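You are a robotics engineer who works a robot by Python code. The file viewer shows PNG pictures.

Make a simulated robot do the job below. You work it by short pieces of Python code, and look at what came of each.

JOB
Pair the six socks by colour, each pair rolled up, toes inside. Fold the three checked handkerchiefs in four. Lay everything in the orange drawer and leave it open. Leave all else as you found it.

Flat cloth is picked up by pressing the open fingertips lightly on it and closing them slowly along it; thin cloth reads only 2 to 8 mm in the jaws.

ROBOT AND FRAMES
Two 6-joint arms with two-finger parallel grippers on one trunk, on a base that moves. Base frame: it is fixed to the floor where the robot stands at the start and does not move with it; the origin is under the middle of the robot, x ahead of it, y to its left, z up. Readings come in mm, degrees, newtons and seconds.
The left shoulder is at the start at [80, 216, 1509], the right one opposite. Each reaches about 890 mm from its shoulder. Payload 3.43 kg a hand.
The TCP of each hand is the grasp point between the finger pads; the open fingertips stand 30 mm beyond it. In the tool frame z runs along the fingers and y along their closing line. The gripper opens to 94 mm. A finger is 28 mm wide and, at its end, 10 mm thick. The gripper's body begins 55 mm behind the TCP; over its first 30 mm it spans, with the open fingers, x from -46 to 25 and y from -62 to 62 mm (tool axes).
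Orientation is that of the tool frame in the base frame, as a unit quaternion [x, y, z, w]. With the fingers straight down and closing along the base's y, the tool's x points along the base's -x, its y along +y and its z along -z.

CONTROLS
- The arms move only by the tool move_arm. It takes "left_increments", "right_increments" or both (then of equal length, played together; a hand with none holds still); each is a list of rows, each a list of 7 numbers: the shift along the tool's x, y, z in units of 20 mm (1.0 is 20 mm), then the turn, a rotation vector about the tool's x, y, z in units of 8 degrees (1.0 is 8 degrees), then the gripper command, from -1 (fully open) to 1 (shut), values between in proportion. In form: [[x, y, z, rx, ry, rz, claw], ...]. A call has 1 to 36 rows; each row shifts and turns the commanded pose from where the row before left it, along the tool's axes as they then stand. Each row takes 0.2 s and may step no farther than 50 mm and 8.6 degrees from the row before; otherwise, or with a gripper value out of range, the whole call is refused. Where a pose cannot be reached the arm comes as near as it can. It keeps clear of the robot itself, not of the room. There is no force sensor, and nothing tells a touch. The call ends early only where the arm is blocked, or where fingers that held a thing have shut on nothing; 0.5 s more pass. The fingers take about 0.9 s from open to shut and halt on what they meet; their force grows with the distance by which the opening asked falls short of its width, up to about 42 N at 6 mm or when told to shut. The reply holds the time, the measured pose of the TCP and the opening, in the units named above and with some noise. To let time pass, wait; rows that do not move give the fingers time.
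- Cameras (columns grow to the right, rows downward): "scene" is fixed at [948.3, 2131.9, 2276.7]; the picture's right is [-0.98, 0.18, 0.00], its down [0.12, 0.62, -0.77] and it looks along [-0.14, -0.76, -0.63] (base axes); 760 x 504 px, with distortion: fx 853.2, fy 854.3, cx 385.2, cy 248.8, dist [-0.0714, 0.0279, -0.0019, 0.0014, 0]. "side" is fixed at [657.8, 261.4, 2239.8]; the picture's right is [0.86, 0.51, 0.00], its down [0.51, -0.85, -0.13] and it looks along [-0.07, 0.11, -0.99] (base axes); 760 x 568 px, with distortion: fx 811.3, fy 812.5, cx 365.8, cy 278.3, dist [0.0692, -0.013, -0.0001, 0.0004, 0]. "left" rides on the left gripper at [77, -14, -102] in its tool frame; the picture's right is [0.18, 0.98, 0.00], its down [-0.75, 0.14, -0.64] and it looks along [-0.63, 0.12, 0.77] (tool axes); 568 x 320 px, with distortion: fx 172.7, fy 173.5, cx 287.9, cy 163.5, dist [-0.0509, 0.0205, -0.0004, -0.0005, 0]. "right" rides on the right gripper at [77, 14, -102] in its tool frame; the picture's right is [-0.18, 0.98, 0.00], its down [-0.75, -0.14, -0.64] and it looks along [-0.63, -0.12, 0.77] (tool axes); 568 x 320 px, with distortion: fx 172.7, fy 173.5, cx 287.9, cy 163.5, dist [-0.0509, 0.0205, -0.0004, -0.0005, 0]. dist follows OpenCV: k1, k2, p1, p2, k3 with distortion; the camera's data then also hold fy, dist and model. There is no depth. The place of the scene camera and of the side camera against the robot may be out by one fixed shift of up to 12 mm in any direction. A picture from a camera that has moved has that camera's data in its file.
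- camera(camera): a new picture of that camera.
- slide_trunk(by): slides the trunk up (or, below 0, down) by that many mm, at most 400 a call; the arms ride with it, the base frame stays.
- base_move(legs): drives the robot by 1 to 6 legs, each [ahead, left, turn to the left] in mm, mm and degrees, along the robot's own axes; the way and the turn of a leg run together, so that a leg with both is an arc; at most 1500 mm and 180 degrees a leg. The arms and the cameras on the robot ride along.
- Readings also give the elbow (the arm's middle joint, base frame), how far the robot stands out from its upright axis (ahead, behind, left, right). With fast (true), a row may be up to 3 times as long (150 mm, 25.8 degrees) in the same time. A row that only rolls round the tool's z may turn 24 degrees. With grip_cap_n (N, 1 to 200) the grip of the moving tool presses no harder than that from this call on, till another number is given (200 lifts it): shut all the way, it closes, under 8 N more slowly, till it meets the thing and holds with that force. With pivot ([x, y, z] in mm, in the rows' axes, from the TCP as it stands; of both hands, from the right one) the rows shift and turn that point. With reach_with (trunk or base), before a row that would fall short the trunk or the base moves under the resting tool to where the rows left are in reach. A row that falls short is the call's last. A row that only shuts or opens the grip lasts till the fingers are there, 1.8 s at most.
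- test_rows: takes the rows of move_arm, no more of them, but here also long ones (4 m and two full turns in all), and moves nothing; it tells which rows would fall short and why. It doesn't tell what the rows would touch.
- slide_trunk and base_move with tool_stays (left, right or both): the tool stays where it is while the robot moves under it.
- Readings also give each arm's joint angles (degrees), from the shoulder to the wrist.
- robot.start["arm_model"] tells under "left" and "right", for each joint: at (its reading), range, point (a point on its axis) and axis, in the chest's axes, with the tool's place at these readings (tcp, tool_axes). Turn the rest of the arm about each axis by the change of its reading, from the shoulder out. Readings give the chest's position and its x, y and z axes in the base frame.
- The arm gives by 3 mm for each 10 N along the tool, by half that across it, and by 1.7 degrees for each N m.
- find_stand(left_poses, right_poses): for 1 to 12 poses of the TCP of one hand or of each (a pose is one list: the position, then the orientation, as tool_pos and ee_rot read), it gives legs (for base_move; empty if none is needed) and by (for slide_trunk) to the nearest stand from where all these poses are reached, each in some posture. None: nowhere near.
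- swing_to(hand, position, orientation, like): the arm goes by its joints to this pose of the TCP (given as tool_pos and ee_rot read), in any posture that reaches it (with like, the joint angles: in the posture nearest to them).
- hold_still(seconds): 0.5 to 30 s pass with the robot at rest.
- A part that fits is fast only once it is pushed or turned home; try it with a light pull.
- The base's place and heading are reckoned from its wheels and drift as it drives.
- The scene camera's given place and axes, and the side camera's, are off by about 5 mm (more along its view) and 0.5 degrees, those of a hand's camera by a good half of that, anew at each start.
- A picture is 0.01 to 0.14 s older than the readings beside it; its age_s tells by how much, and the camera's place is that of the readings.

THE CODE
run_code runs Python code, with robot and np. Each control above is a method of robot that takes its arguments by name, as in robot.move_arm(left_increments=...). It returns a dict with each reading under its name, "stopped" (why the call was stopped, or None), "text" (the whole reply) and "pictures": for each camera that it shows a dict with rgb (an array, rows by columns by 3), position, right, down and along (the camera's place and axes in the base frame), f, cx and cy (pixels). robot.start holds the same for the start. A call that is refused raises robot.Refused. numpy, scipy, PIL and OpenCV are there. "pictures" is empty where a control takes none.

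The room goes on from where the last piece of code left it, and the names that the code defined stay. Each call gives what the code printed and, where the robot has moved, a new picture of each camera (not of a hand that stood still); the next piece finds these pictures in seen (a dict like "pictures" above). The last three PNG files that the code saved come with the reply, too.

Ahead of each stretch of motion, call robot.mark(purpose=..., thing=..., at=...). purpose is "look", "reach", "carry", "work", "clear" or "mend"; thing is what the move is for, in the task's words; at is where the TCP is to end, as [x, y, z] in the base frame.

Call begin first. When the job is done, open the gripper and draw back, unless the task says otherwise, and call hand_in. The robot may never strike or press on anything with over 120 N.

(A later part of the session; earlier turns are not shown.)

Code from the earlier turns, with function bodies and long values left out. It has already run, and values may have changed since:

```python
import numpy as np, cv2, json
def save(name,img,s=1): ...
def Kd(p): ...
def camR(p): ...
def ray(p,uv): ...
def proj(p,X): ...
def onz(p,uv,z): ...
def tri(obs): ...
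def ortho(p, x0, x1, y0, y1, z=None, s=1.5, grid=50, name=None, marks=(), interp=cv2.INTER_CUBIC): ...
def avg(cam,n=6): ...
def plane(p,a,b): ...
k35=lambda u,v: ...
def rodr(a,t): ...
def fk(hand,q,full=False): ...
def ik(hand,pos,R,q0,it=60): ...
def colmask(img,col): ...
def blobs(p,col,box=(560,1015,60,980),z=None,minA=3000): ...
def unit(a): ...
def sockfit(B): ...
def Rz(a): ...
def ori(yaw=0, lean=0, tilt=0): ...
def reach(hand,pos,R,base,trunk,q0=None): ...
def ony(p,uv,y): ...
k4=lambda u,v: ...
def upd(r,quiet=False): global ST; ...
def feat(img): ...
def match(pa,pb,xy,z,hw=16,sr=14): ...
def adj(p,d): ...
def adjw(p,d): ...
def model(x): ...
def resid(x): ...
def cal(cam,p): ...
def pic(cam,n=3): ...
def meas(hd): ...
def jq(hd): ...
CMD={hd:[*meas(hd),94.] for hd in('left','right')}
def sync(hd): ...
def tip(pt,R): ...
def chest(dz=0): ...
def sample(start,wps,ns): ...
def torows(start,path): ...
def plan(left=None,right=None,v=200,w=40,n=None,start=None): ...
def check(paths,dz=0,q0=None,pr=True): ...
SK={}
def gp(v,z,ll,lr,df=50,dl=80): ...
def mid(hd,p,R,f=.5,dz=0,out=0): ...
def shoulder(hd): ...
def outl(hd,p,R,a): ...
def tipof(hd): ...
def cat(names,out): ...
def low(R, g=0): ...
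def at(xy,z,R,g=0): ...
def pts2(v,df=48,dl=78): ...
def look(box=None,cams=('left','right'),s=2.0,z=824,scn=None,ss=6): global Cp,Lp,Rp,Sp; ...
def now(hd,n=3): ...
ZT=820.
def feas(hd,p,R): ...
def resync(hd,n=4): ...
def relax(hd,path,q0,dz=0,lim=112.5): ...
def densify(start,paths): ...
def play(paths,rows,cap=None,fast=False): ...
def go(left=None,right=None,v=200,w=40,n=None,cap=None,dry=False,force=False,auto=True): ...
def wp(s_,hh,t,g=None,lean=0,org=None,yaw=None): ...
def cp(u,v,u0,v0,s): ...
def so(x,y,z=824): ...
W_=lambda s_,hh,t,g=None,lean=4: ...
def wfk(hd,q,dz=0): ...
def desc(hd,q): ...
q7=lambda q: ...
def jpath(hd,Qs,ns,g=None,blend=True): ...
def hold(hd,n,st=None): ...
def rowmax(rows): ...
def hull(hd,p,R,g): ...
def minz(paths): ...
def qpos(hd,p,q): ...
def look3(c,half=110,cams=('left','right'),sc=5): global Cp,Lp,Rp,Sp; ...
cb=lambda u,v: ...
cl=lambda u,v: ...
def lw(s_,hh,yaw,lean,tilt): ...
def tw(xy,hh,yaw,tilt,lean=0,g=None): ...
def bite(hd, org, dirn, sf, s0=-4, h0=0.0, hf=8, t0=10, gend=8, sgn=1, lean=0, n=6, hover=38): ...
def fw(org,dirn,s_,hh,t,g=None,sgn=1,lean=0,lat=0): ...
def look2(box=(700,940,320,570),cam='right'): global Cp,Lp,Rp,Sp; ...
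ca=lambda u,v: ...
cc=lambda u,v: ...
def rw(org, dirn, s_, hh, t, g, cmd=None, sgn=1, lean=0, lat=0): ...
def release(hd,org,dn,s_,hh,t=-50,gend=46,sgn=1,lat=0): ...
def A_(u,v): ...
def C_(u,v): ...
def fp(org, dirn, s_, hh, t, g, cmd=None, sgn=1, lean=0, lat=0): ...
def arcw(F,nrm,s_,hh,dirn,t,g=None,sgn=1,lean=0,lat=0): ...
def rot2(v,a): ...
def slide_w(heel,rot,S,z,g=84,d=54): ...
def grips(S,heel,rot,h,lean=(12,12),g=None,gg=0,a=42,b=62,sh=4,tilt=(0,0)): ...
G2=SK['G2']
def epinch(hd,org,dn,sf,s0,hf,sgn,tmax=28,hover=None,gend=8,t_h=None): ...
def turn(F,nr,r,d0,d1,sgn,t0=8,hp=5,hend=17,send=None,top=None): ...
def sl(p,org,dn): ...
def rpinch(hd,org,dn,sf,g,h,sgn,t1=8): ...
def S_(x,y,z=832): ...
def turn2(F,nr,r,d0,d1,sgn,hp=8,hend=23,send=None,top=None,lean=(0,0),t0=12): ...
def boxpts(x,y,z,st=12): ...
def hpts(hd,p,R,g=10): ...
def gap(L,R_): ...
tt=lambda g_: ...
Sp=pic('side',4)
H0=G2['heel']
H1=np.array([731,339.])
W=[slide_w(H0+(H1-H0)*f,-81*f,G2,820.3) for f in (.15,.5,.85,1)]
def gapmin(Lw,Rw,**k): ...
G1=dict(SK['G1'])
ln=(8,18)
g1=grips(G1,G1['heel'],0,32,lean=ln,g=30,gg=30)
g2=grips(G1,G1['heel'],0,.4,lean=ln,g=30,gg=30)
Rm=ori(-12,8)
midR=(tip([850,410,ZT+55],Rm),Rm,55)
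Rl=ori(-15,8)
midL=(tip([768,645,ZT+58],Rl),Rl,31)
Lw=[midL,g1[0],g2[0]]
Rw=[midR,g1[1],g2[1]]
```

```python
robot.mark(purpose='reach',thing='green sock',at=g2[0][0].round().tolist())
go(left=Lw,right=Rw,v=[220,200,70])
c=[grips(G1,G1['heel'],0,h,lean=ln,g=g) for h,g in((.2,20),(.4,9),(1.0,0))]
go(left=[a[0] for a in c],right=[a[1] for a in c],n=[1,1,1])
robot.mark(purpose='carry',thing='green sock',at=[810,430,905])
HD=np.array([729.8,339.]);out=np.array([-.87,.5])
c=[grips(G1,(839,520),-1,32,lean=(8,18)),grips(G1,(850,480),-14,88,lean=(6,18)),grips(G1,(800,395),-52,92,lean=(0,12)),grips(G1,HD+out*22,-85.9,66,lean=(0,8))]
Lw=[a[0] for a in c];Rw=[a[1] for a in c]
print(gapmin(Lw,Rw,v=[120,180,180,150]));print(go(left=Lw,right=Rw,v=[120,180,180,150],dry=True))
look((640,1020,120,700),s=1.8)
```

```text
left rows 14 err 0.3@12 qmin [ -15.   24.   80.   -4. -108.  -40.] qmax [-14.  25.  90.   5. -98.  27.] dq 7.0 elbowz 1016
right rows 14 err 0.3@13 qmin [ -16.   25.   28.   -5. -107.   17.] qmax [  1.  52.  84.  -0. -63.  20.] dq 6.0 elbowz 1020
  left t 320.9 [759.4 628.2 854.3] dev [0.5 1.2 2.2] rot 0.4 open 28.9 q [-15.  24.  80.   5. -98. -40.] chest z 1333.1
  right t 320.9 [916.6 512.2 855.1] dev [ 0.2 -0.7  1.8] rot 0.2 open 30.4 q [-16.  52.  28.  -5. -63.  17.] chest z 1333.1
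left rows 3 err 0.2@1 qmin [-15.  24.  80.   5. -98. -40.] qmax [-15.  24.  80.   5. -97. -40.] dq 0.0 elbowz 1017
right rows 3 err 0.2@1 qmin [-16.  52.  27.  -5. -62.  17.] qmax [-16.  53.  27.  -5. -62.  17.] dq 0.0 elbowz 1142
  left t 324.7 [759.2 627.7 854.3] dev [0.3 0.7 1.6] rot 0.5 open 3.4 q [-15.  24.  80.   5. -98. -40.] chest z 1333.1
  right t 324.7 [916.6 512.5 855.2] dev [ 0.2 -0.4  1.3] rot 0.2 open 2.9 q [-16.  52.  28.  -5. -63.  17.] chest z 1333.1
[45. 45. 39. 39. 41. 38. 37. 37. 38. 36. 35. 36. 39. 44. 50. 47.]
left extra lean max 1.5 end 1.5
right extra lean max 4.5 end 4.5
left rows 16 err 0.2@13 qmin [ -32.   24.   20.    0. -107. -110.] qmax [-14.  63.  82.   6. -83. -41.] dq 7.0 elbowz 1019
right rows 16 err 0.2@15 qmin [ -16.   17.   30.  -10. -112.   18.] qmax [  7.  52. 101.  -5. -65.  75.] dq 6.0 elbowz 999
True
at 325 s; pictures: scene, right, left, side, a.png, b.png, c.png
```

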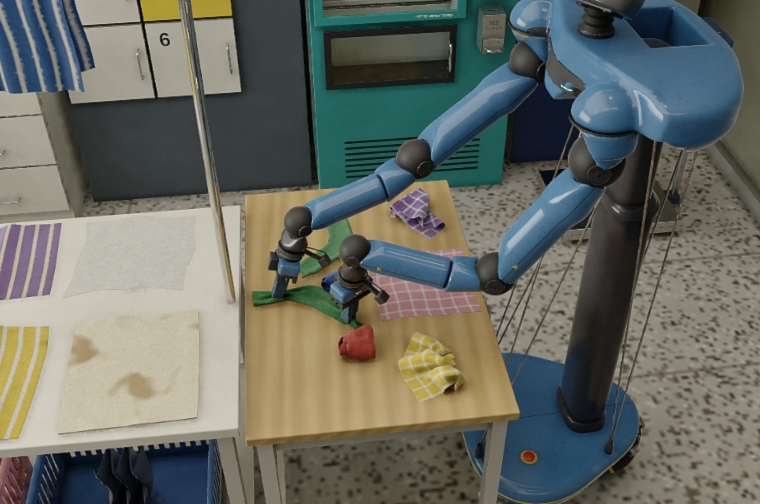

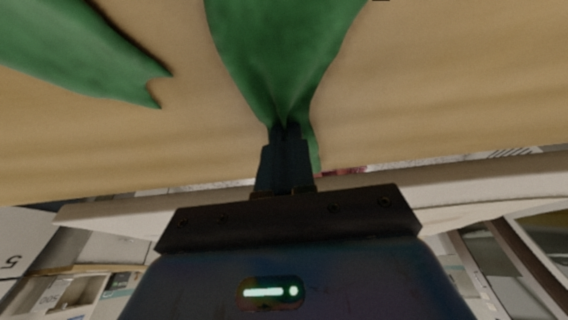

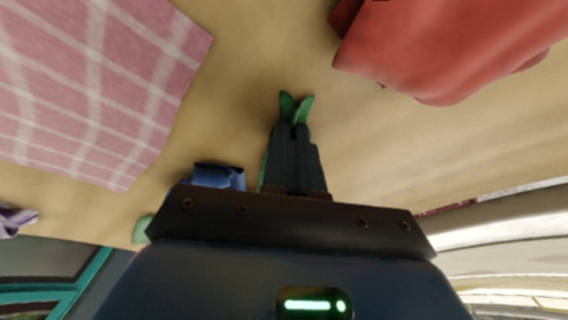

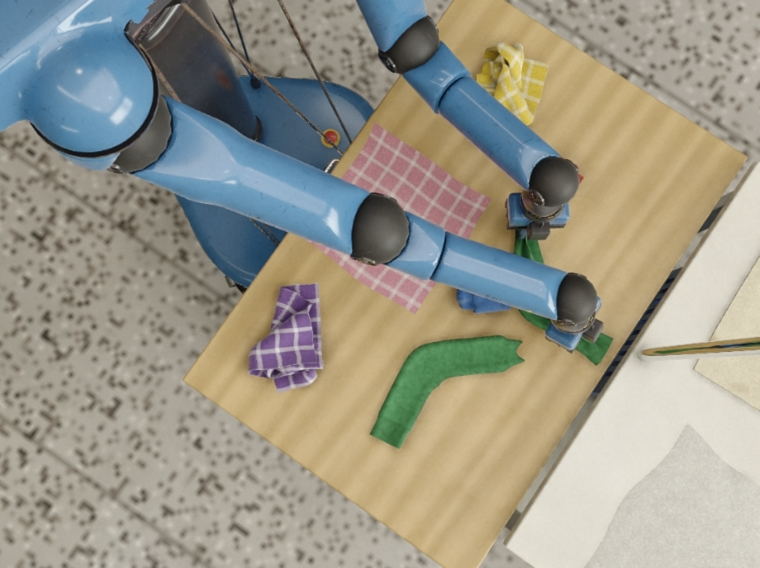

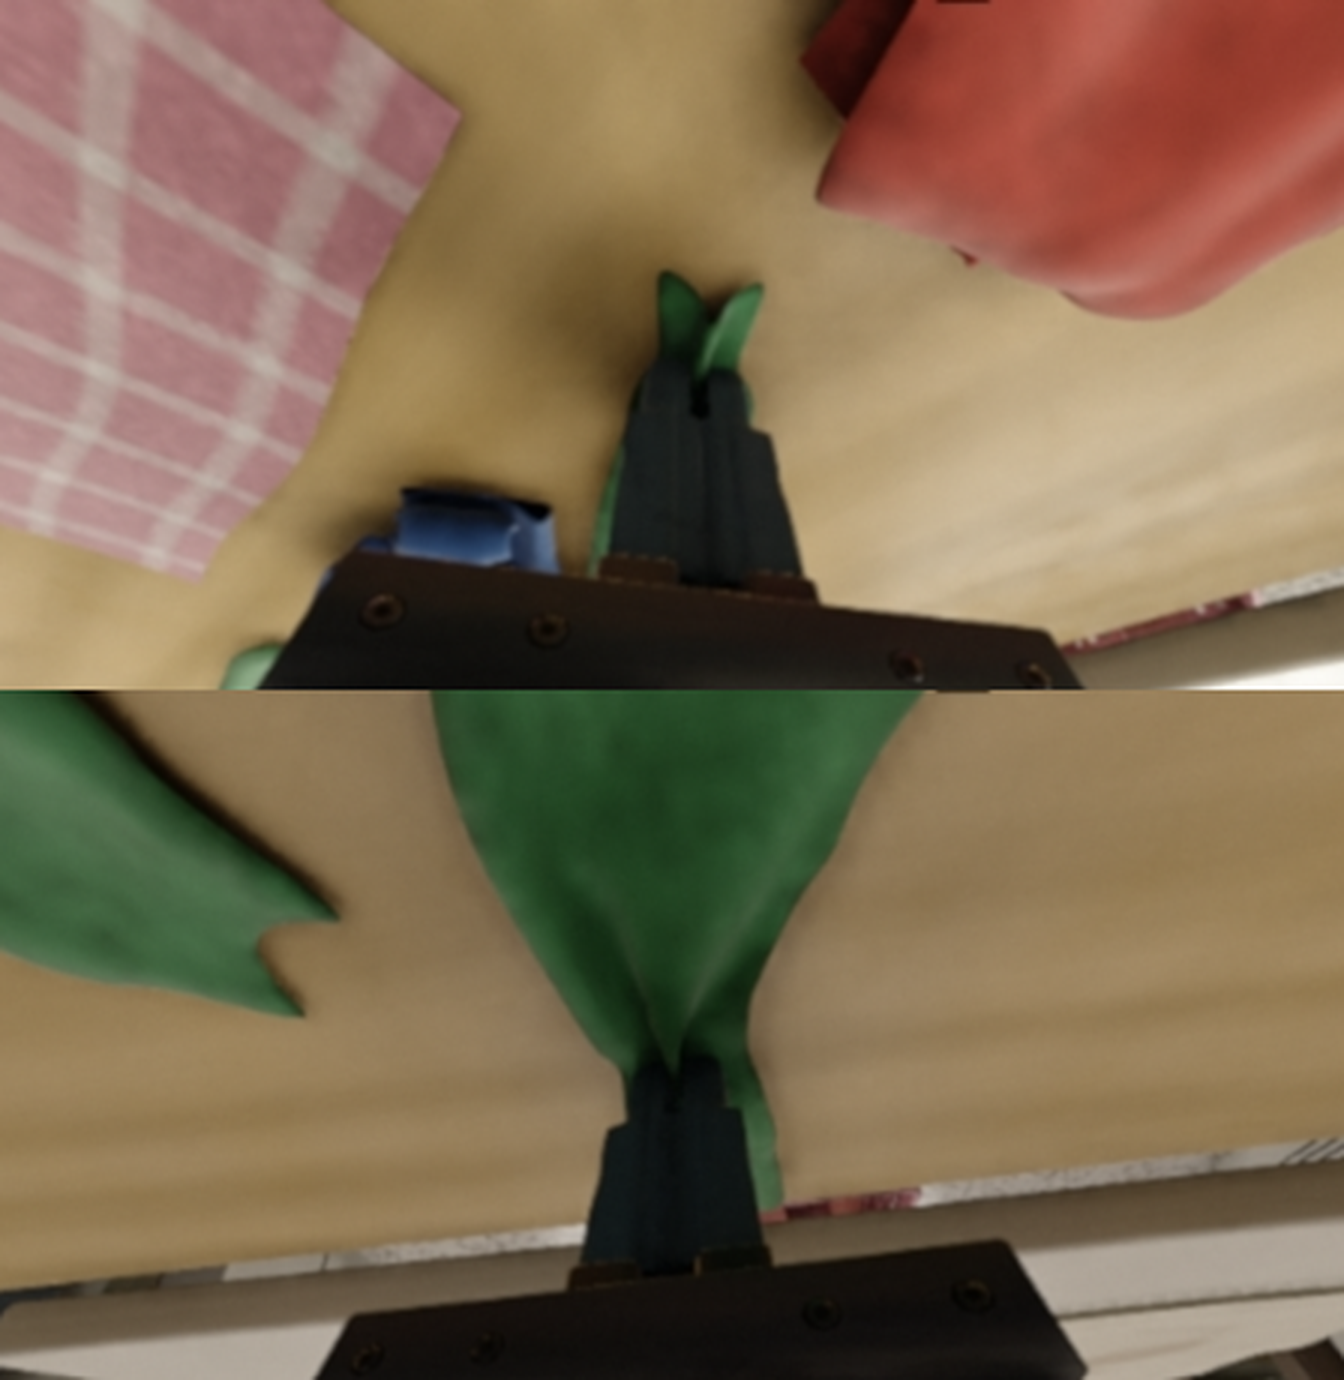

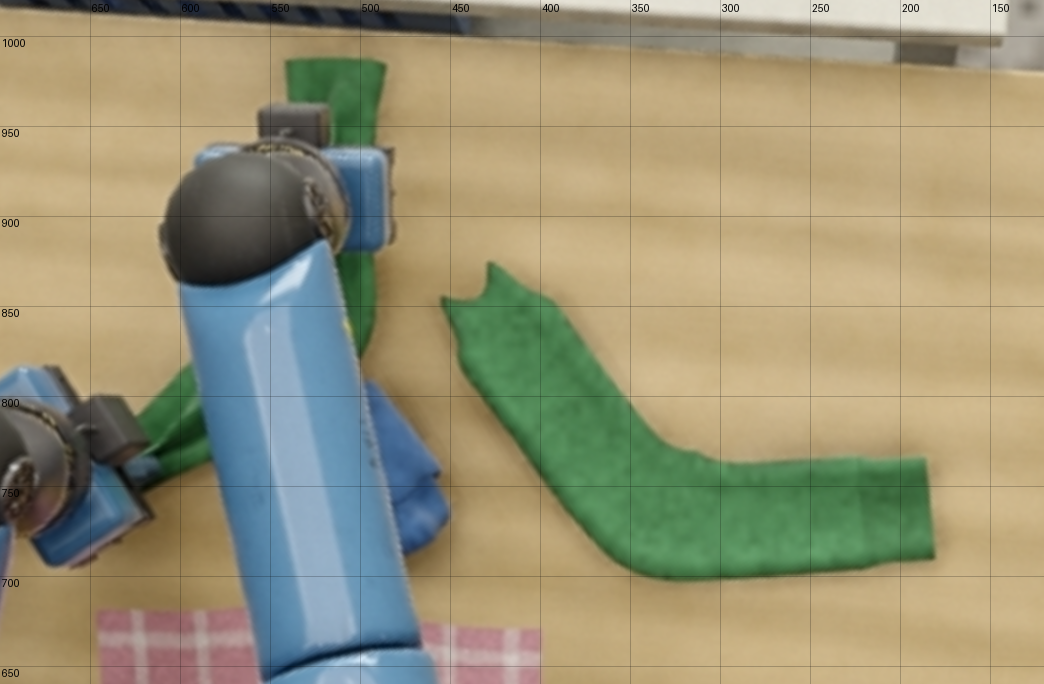

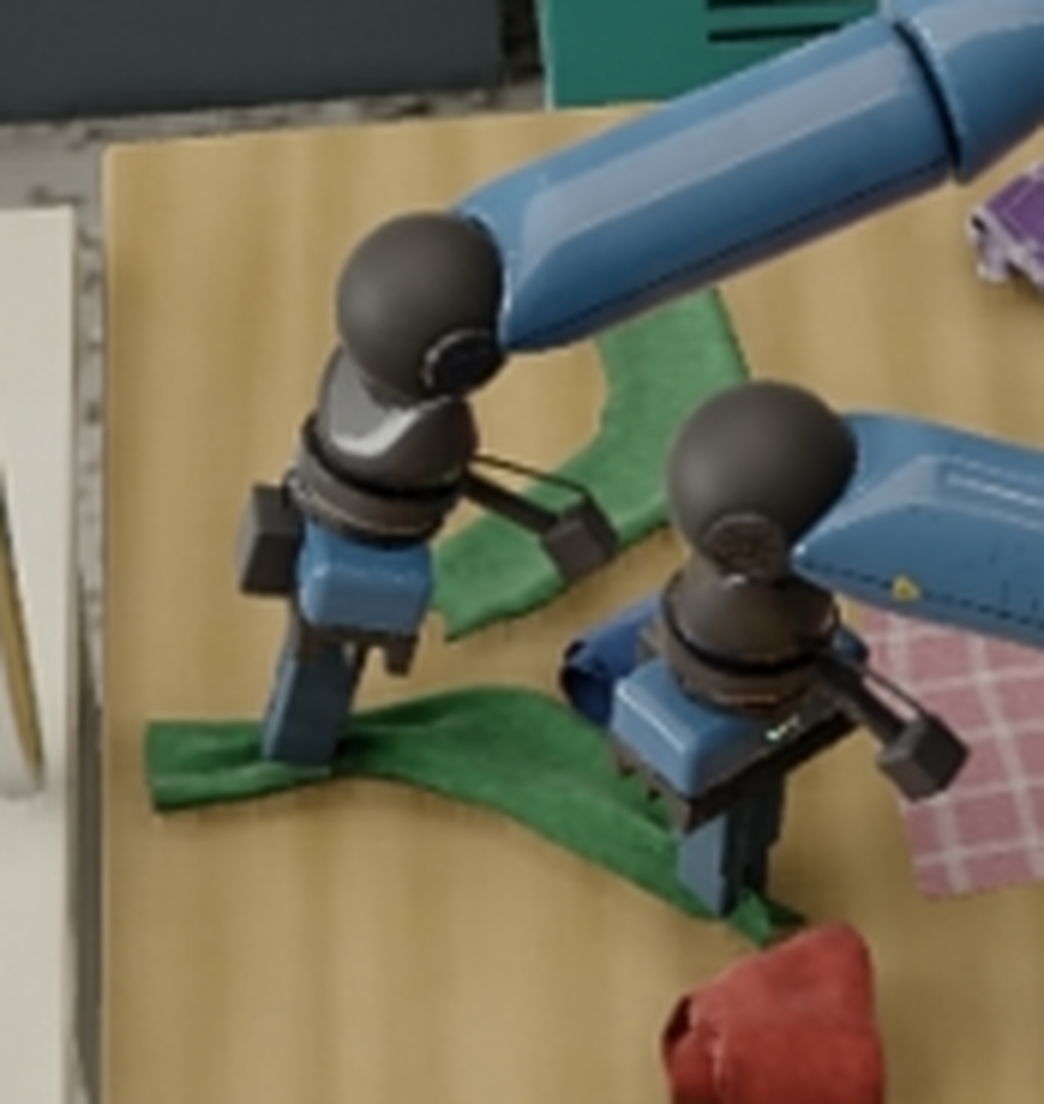

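```python
go(left=Lw,right=Rw,v=[120,180,180,150])
look((660,920,140,500),s=2.8)
```

```text
left extra lean max 1.5 end 1.5
right extra lean max 4.5 end 4.5
left rows 16 err 0.2@13 qmin [ -32.   24.   20.    0. -107. -110.] qmax [-14.  63.  82.   6. -83. -41.] dq 7.0 elbowz 1019
right rows 16 err 0.2@15 qmin [ -16.   17.   30.  -10. -112.   18.] qmax [  7.  52. 101.  -5. -65.  75.] dq 6.0 elbowz 999
  left t 329.1 [810.3 430.4 916.6] dev [0.7 1.3 0.6] rot 0.1 open 3.3 q [ -32.   60.   25.   -0.  -84. -110.] chest z 1333.1
  right t 329.1 [708.4 260.9 918.9] dev [-0.7 -0.4  1.4] rot 0.4 open 2.9 q [   8.   18.  102.   -9. -113.   74.] chest z 1333.1
at 331 s; pictures: scene, right, left, side, a.png, b.png, c.png
```

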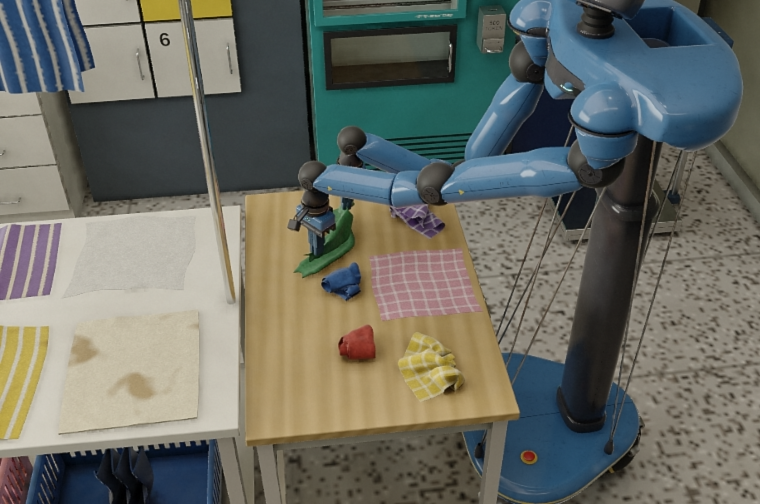

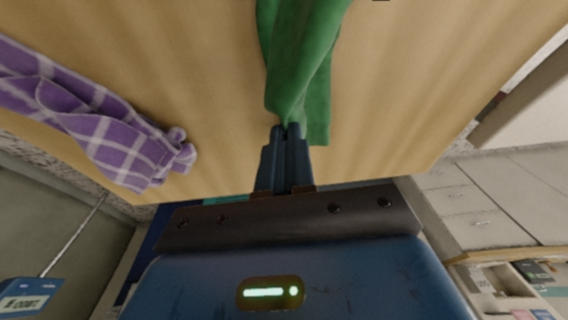

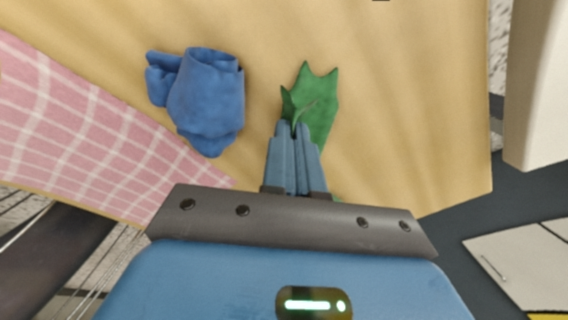

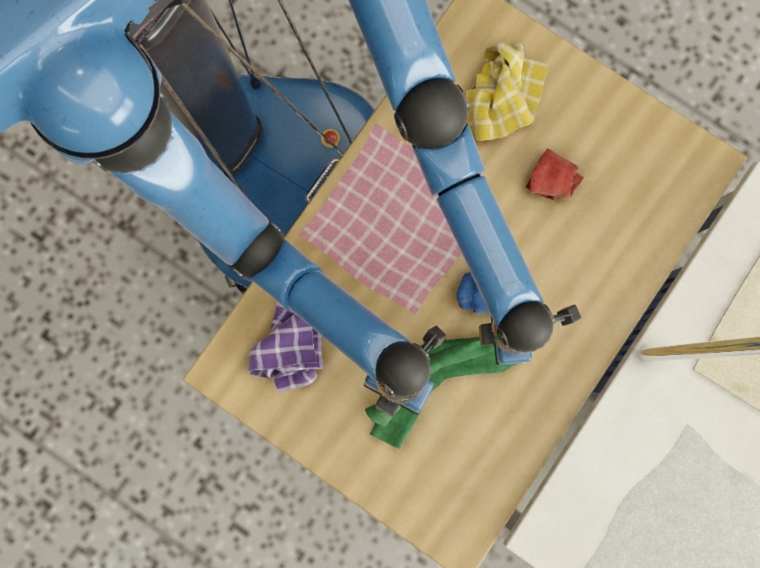

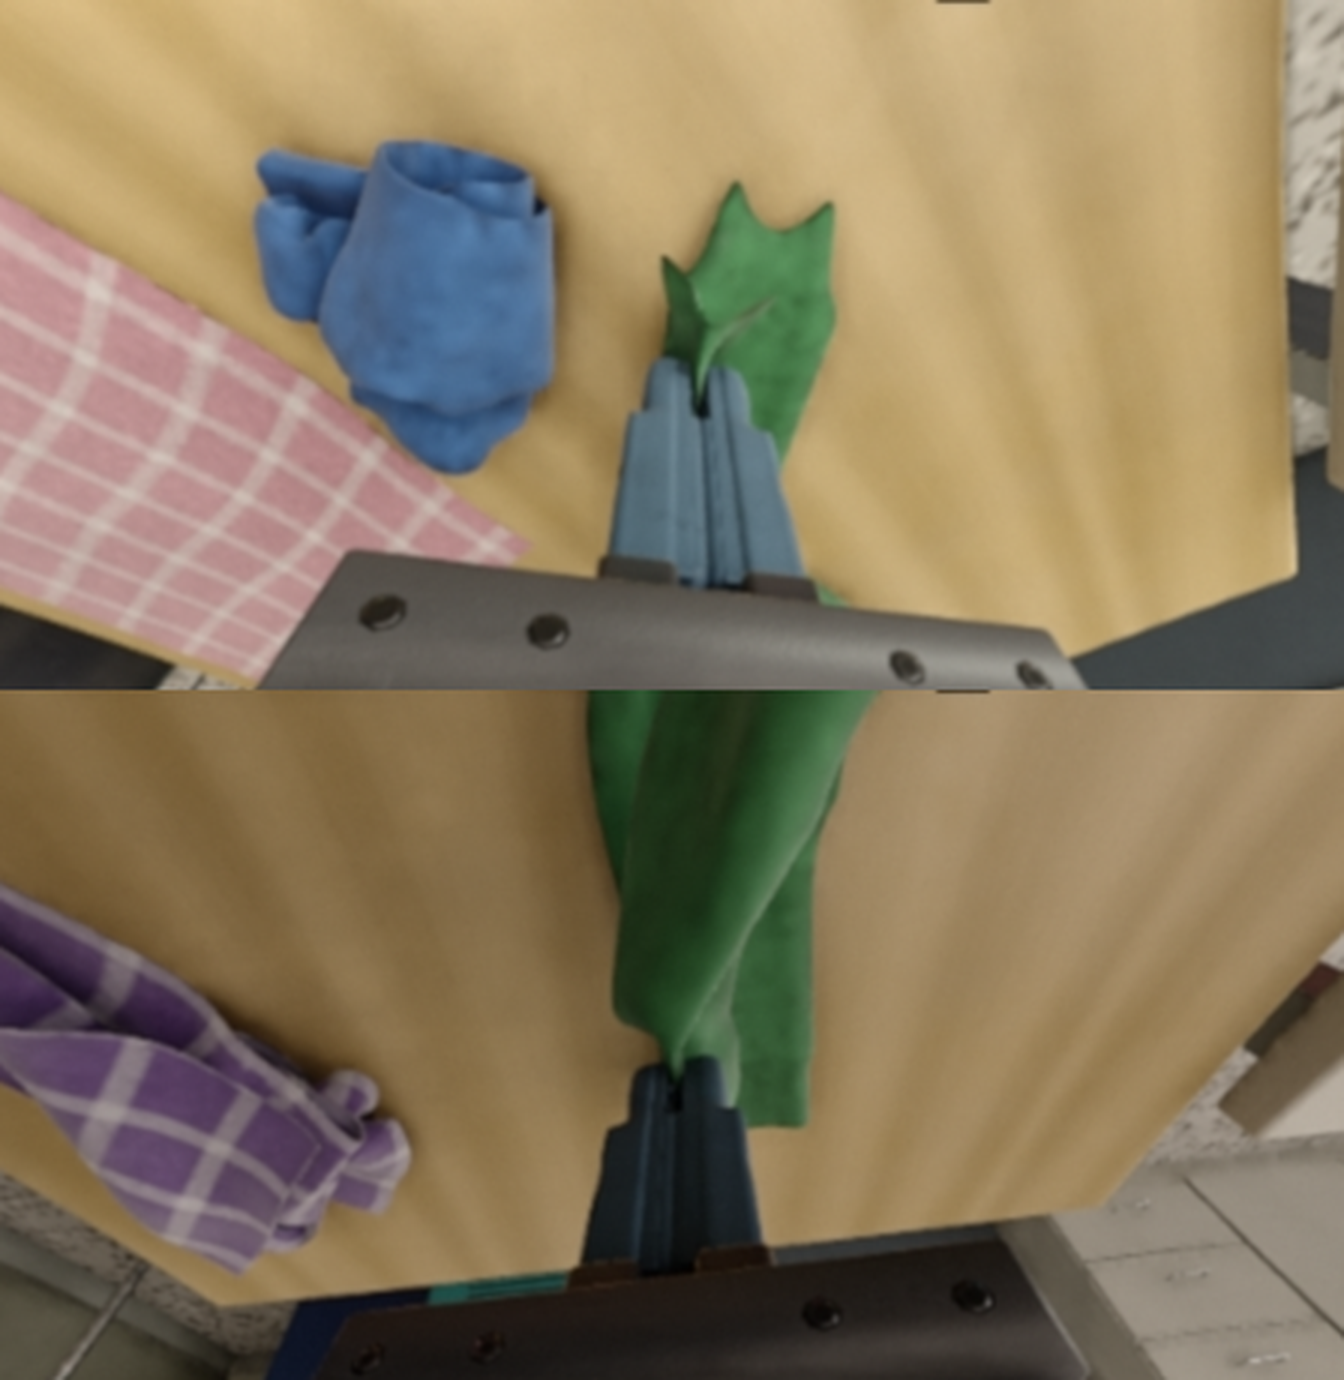

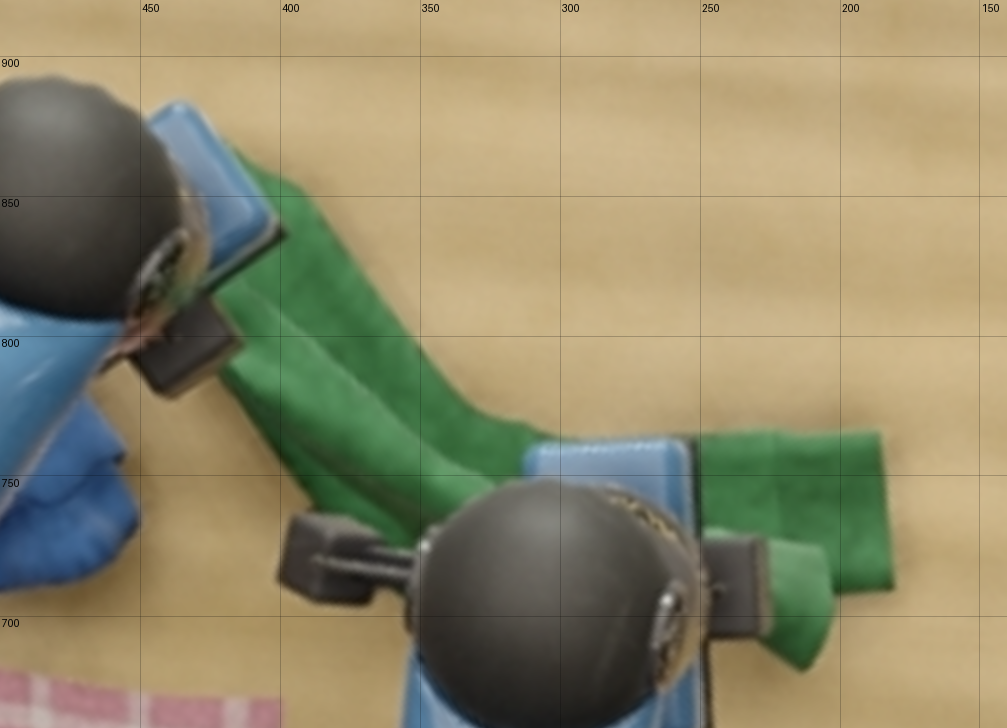

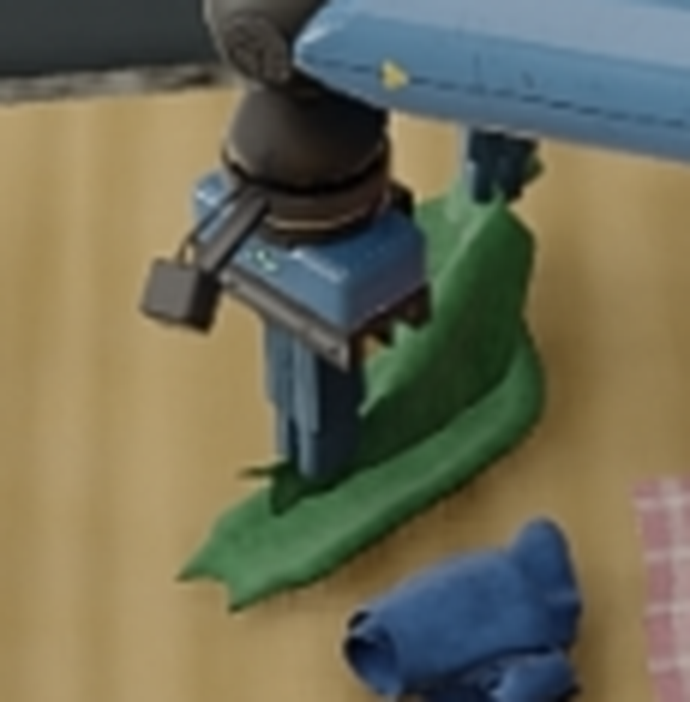

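```python
robot.mark(purpose='carry',thing='green sock',at=[828,420,856])
c=[grips(G1,HD+out*o_,-85.9,h,lean=l_) for o_,h,l_ in((38,71,(0,10)),(46,64,(0,10)),(27,48,(0,8)),(9,25,(0,6)),(0,6,(0,5)))]
Lw=[a[0] for a in c];Rw=[a[1] for a in c]
print(gapmin(Lw,Rw,n=[1,1,2,2,2]))
go(left=Lw,right=Rw,n=[1,1,2,2,2])
look((660,920,140,500),s=2.8)
```

```text
[50. 47. 47. 42. 38. 37. 35. 33.]
left extra lean max 13.5 end 13.5
right extra lean max 7.5 end 0.0
left rows 8 err 0.2@5 qmin [ -33.   52.   14.    0.  -93. -110.] qmax [ -32.   61.   40.    0.  -64. -110.] dq 11.0 elbowz 1141
right rows 8 err 0.1@7 qmin [   5.   13.   85.  -11. -112.   75.] qmax [  10.   21.  108.   -5. -105.   76.] dq 6.0 elbowz 988
  left t 333.3 [824.4 423.  857.1] dev [0.9 1.4 1.9] rot 0.4 open 3.3 q [ -32.   54.   26.   -0.  -66. -110.] chest z 1333.1
  right t 333.3 [730.  247.9 858.3] dev [-0.6 -0.4  1.2] rot 0.5 open 2.9 q [  10.   21.   85.   -5. -105.   74.] chest z 1333.1
at 333 s; pictures: scene, right, left, side, a.png, b.png, c.png
```

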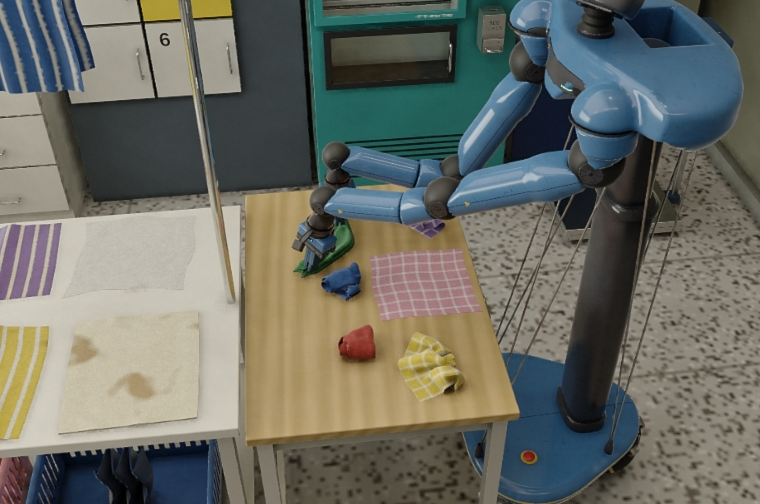

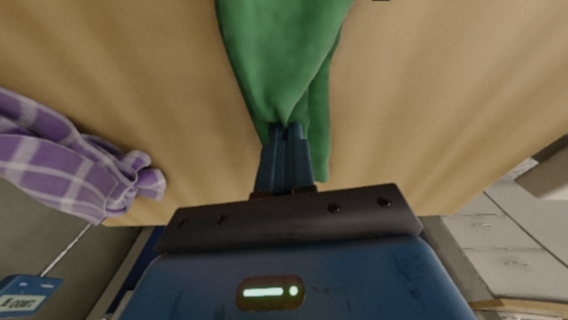

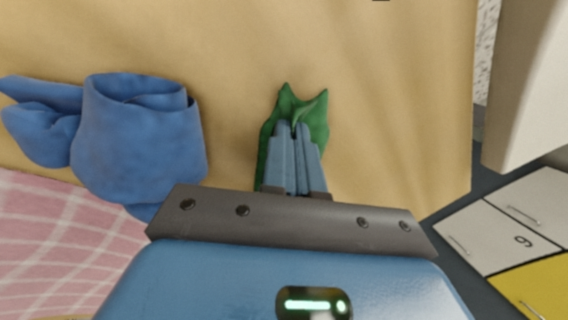

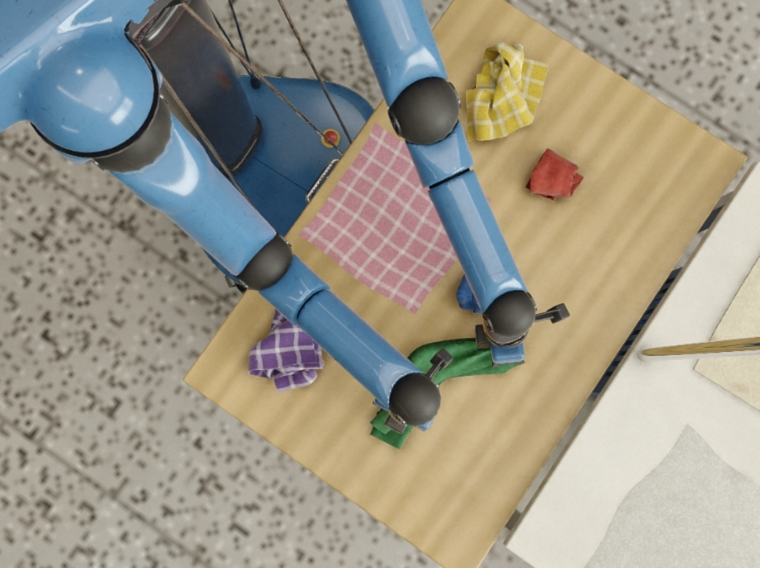

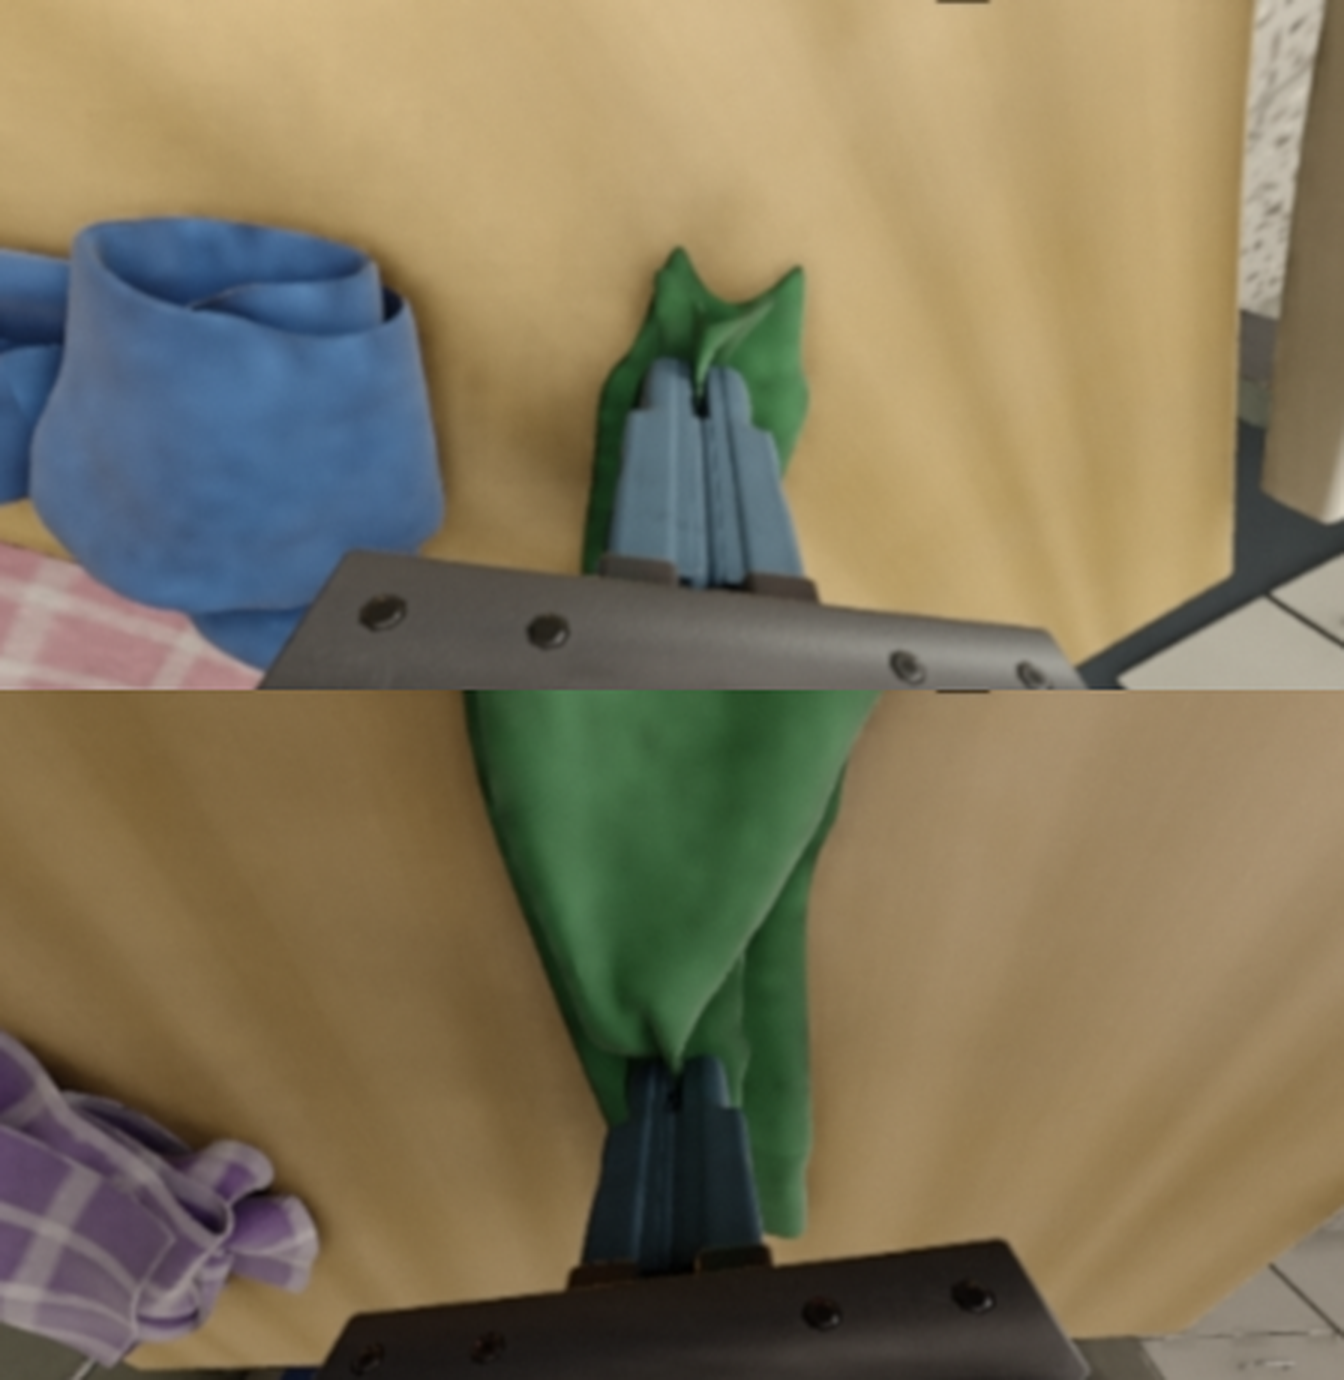

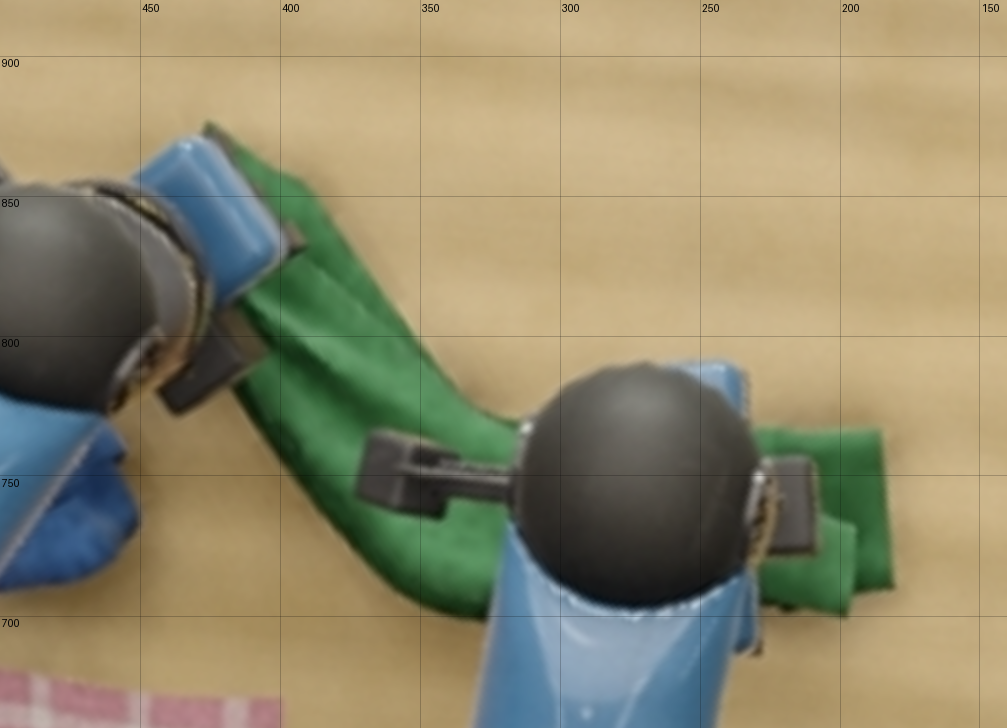

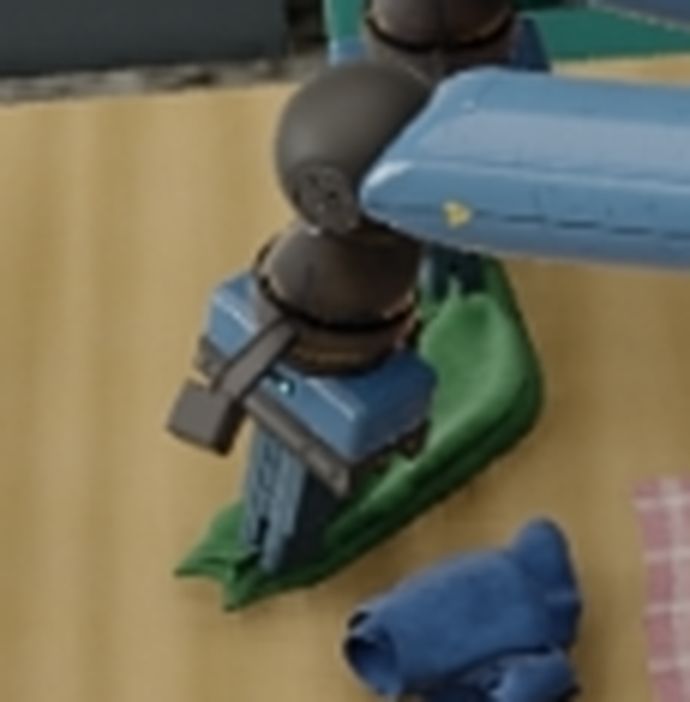

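```python
pl,Rl=CMD['left'][:2];pr,Rr=CMD['right'][:2]
tl=pl+30*Rl[:,2];tr=pr+30*Rr[:,2]
Rr2=Rz(10)@Rr;tr2=tr+[6,-8,0]
tl2=tl+[2,0,0]
Lw=[(tip(tl2+[0,0,-.5],Rl),Rl,None),(tip(tl2+[0,0,.5],Rl),Rl,16),(tip(tl2+[0,0,3],Rl),Rl,31),(tip(tl2+[-2,2,14],Rl),Rl,None)]
Rw=[(tip(tr2+[0,0,-1],Rr2),Rr2,None),(tip(tr2+[0,-1,-2],Rr2),Rr2,16),(tip(tr2+[0,-1,-1],Rr2),Rr2,31),(tip(tr2+[0,-1,14],Rr2),Rr2,None)]
robot.mark(purpose='clear',thing='green sock',at=[826,424,870])
go(left=Lw,right=Rw,n=[2,1,1,2])
# left hand draws back toward the yellow handkerchief, right hand rises toward the green toes
Ra=ori(-100,8);Rb_=ori(-30,14)
Rc=ori(-68,6)
Lw=[(tip([805,470,ZT+75],Ra),Ra,None),(tip([700,660,ZT+115],Rb_),Rb_,None)]
Rw=[(tip([742,250,ZT+45],Rr2),Rr2,None),(tip([765,290,ZT+65],Rc),Rc,None)]
print(gapmin(Lw,Rw,v=[180,230],w=45))
robot.mark(purpose='clear',thing='green sock',at=[695,663,965])
go(left=Lw,right=Rw,v=[180,230],w=45)
look((660,920,140,500),cams=('right',),s=2.8)
```

```text
left rows 6 err 0.3@5 qmin [ -32.   51.   22.    0.  -71. -110.] qmax [ -32.   56.   33.    0.  -64. -110.] dq 5.0 elbowz 1137
right rows 6 err 0.2@0 qmin [  10.   22.   83.   -5. -106.   63.] qmax [  11.   22.   86.   -5. -103.   69.] dq 5.0 elbowz 1010
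  left t 335.1 [824.4 425.4 869.7] dev [0.9 1.8 0.5] rot 0.3 open 31.3 q [ -32.   51.   33.   -0.  -71. -110.] chest z 1333.1
  right t 335.1 [735.4 238.1 872.2] dev [-0.7 -1.1  1.1] rot 0.4 open 30.8 q [  11.   22.   86.   -5. -106.   63.] chest z 1333.1
[ 55.  61.  66.  70.  74.  78.  85.  98. 118. 140. 164. 185. 197. 199.]
left extra lean max 4.5 end 4.5
left rows 15 err 0.0@7 qmin [ -32.   12.   30.    1. -112. -104.] qmax [-14.  54. 117.   8. -72. -13.] dq 10.0 elbowz 986
right rows 15 err 0.1@9 qmin [   4.   22.   86.   -6. -111.   61.] qmax [  11.   26.   88.   -5. -106.   65.] dq 1.0 elbowz 1012
  left t 338.5 [691.5 665.6 964.7] dev [-0.   1.3  1.2] rot 0.3 open 31.3 q [ -13.   12.  118.    4. -112.  -13.] chest z 1333.1
  right t 338.5 [763.5 292.  915.3] dev [-0.3 -0.9  0.5] rot 0.4 open 30.8 q [   4.   27.   87.   -6. -111.   60.] chest z 1333.1
at 338 s; pictures: scene, right, left, side, a.png, b.png, c.png
```

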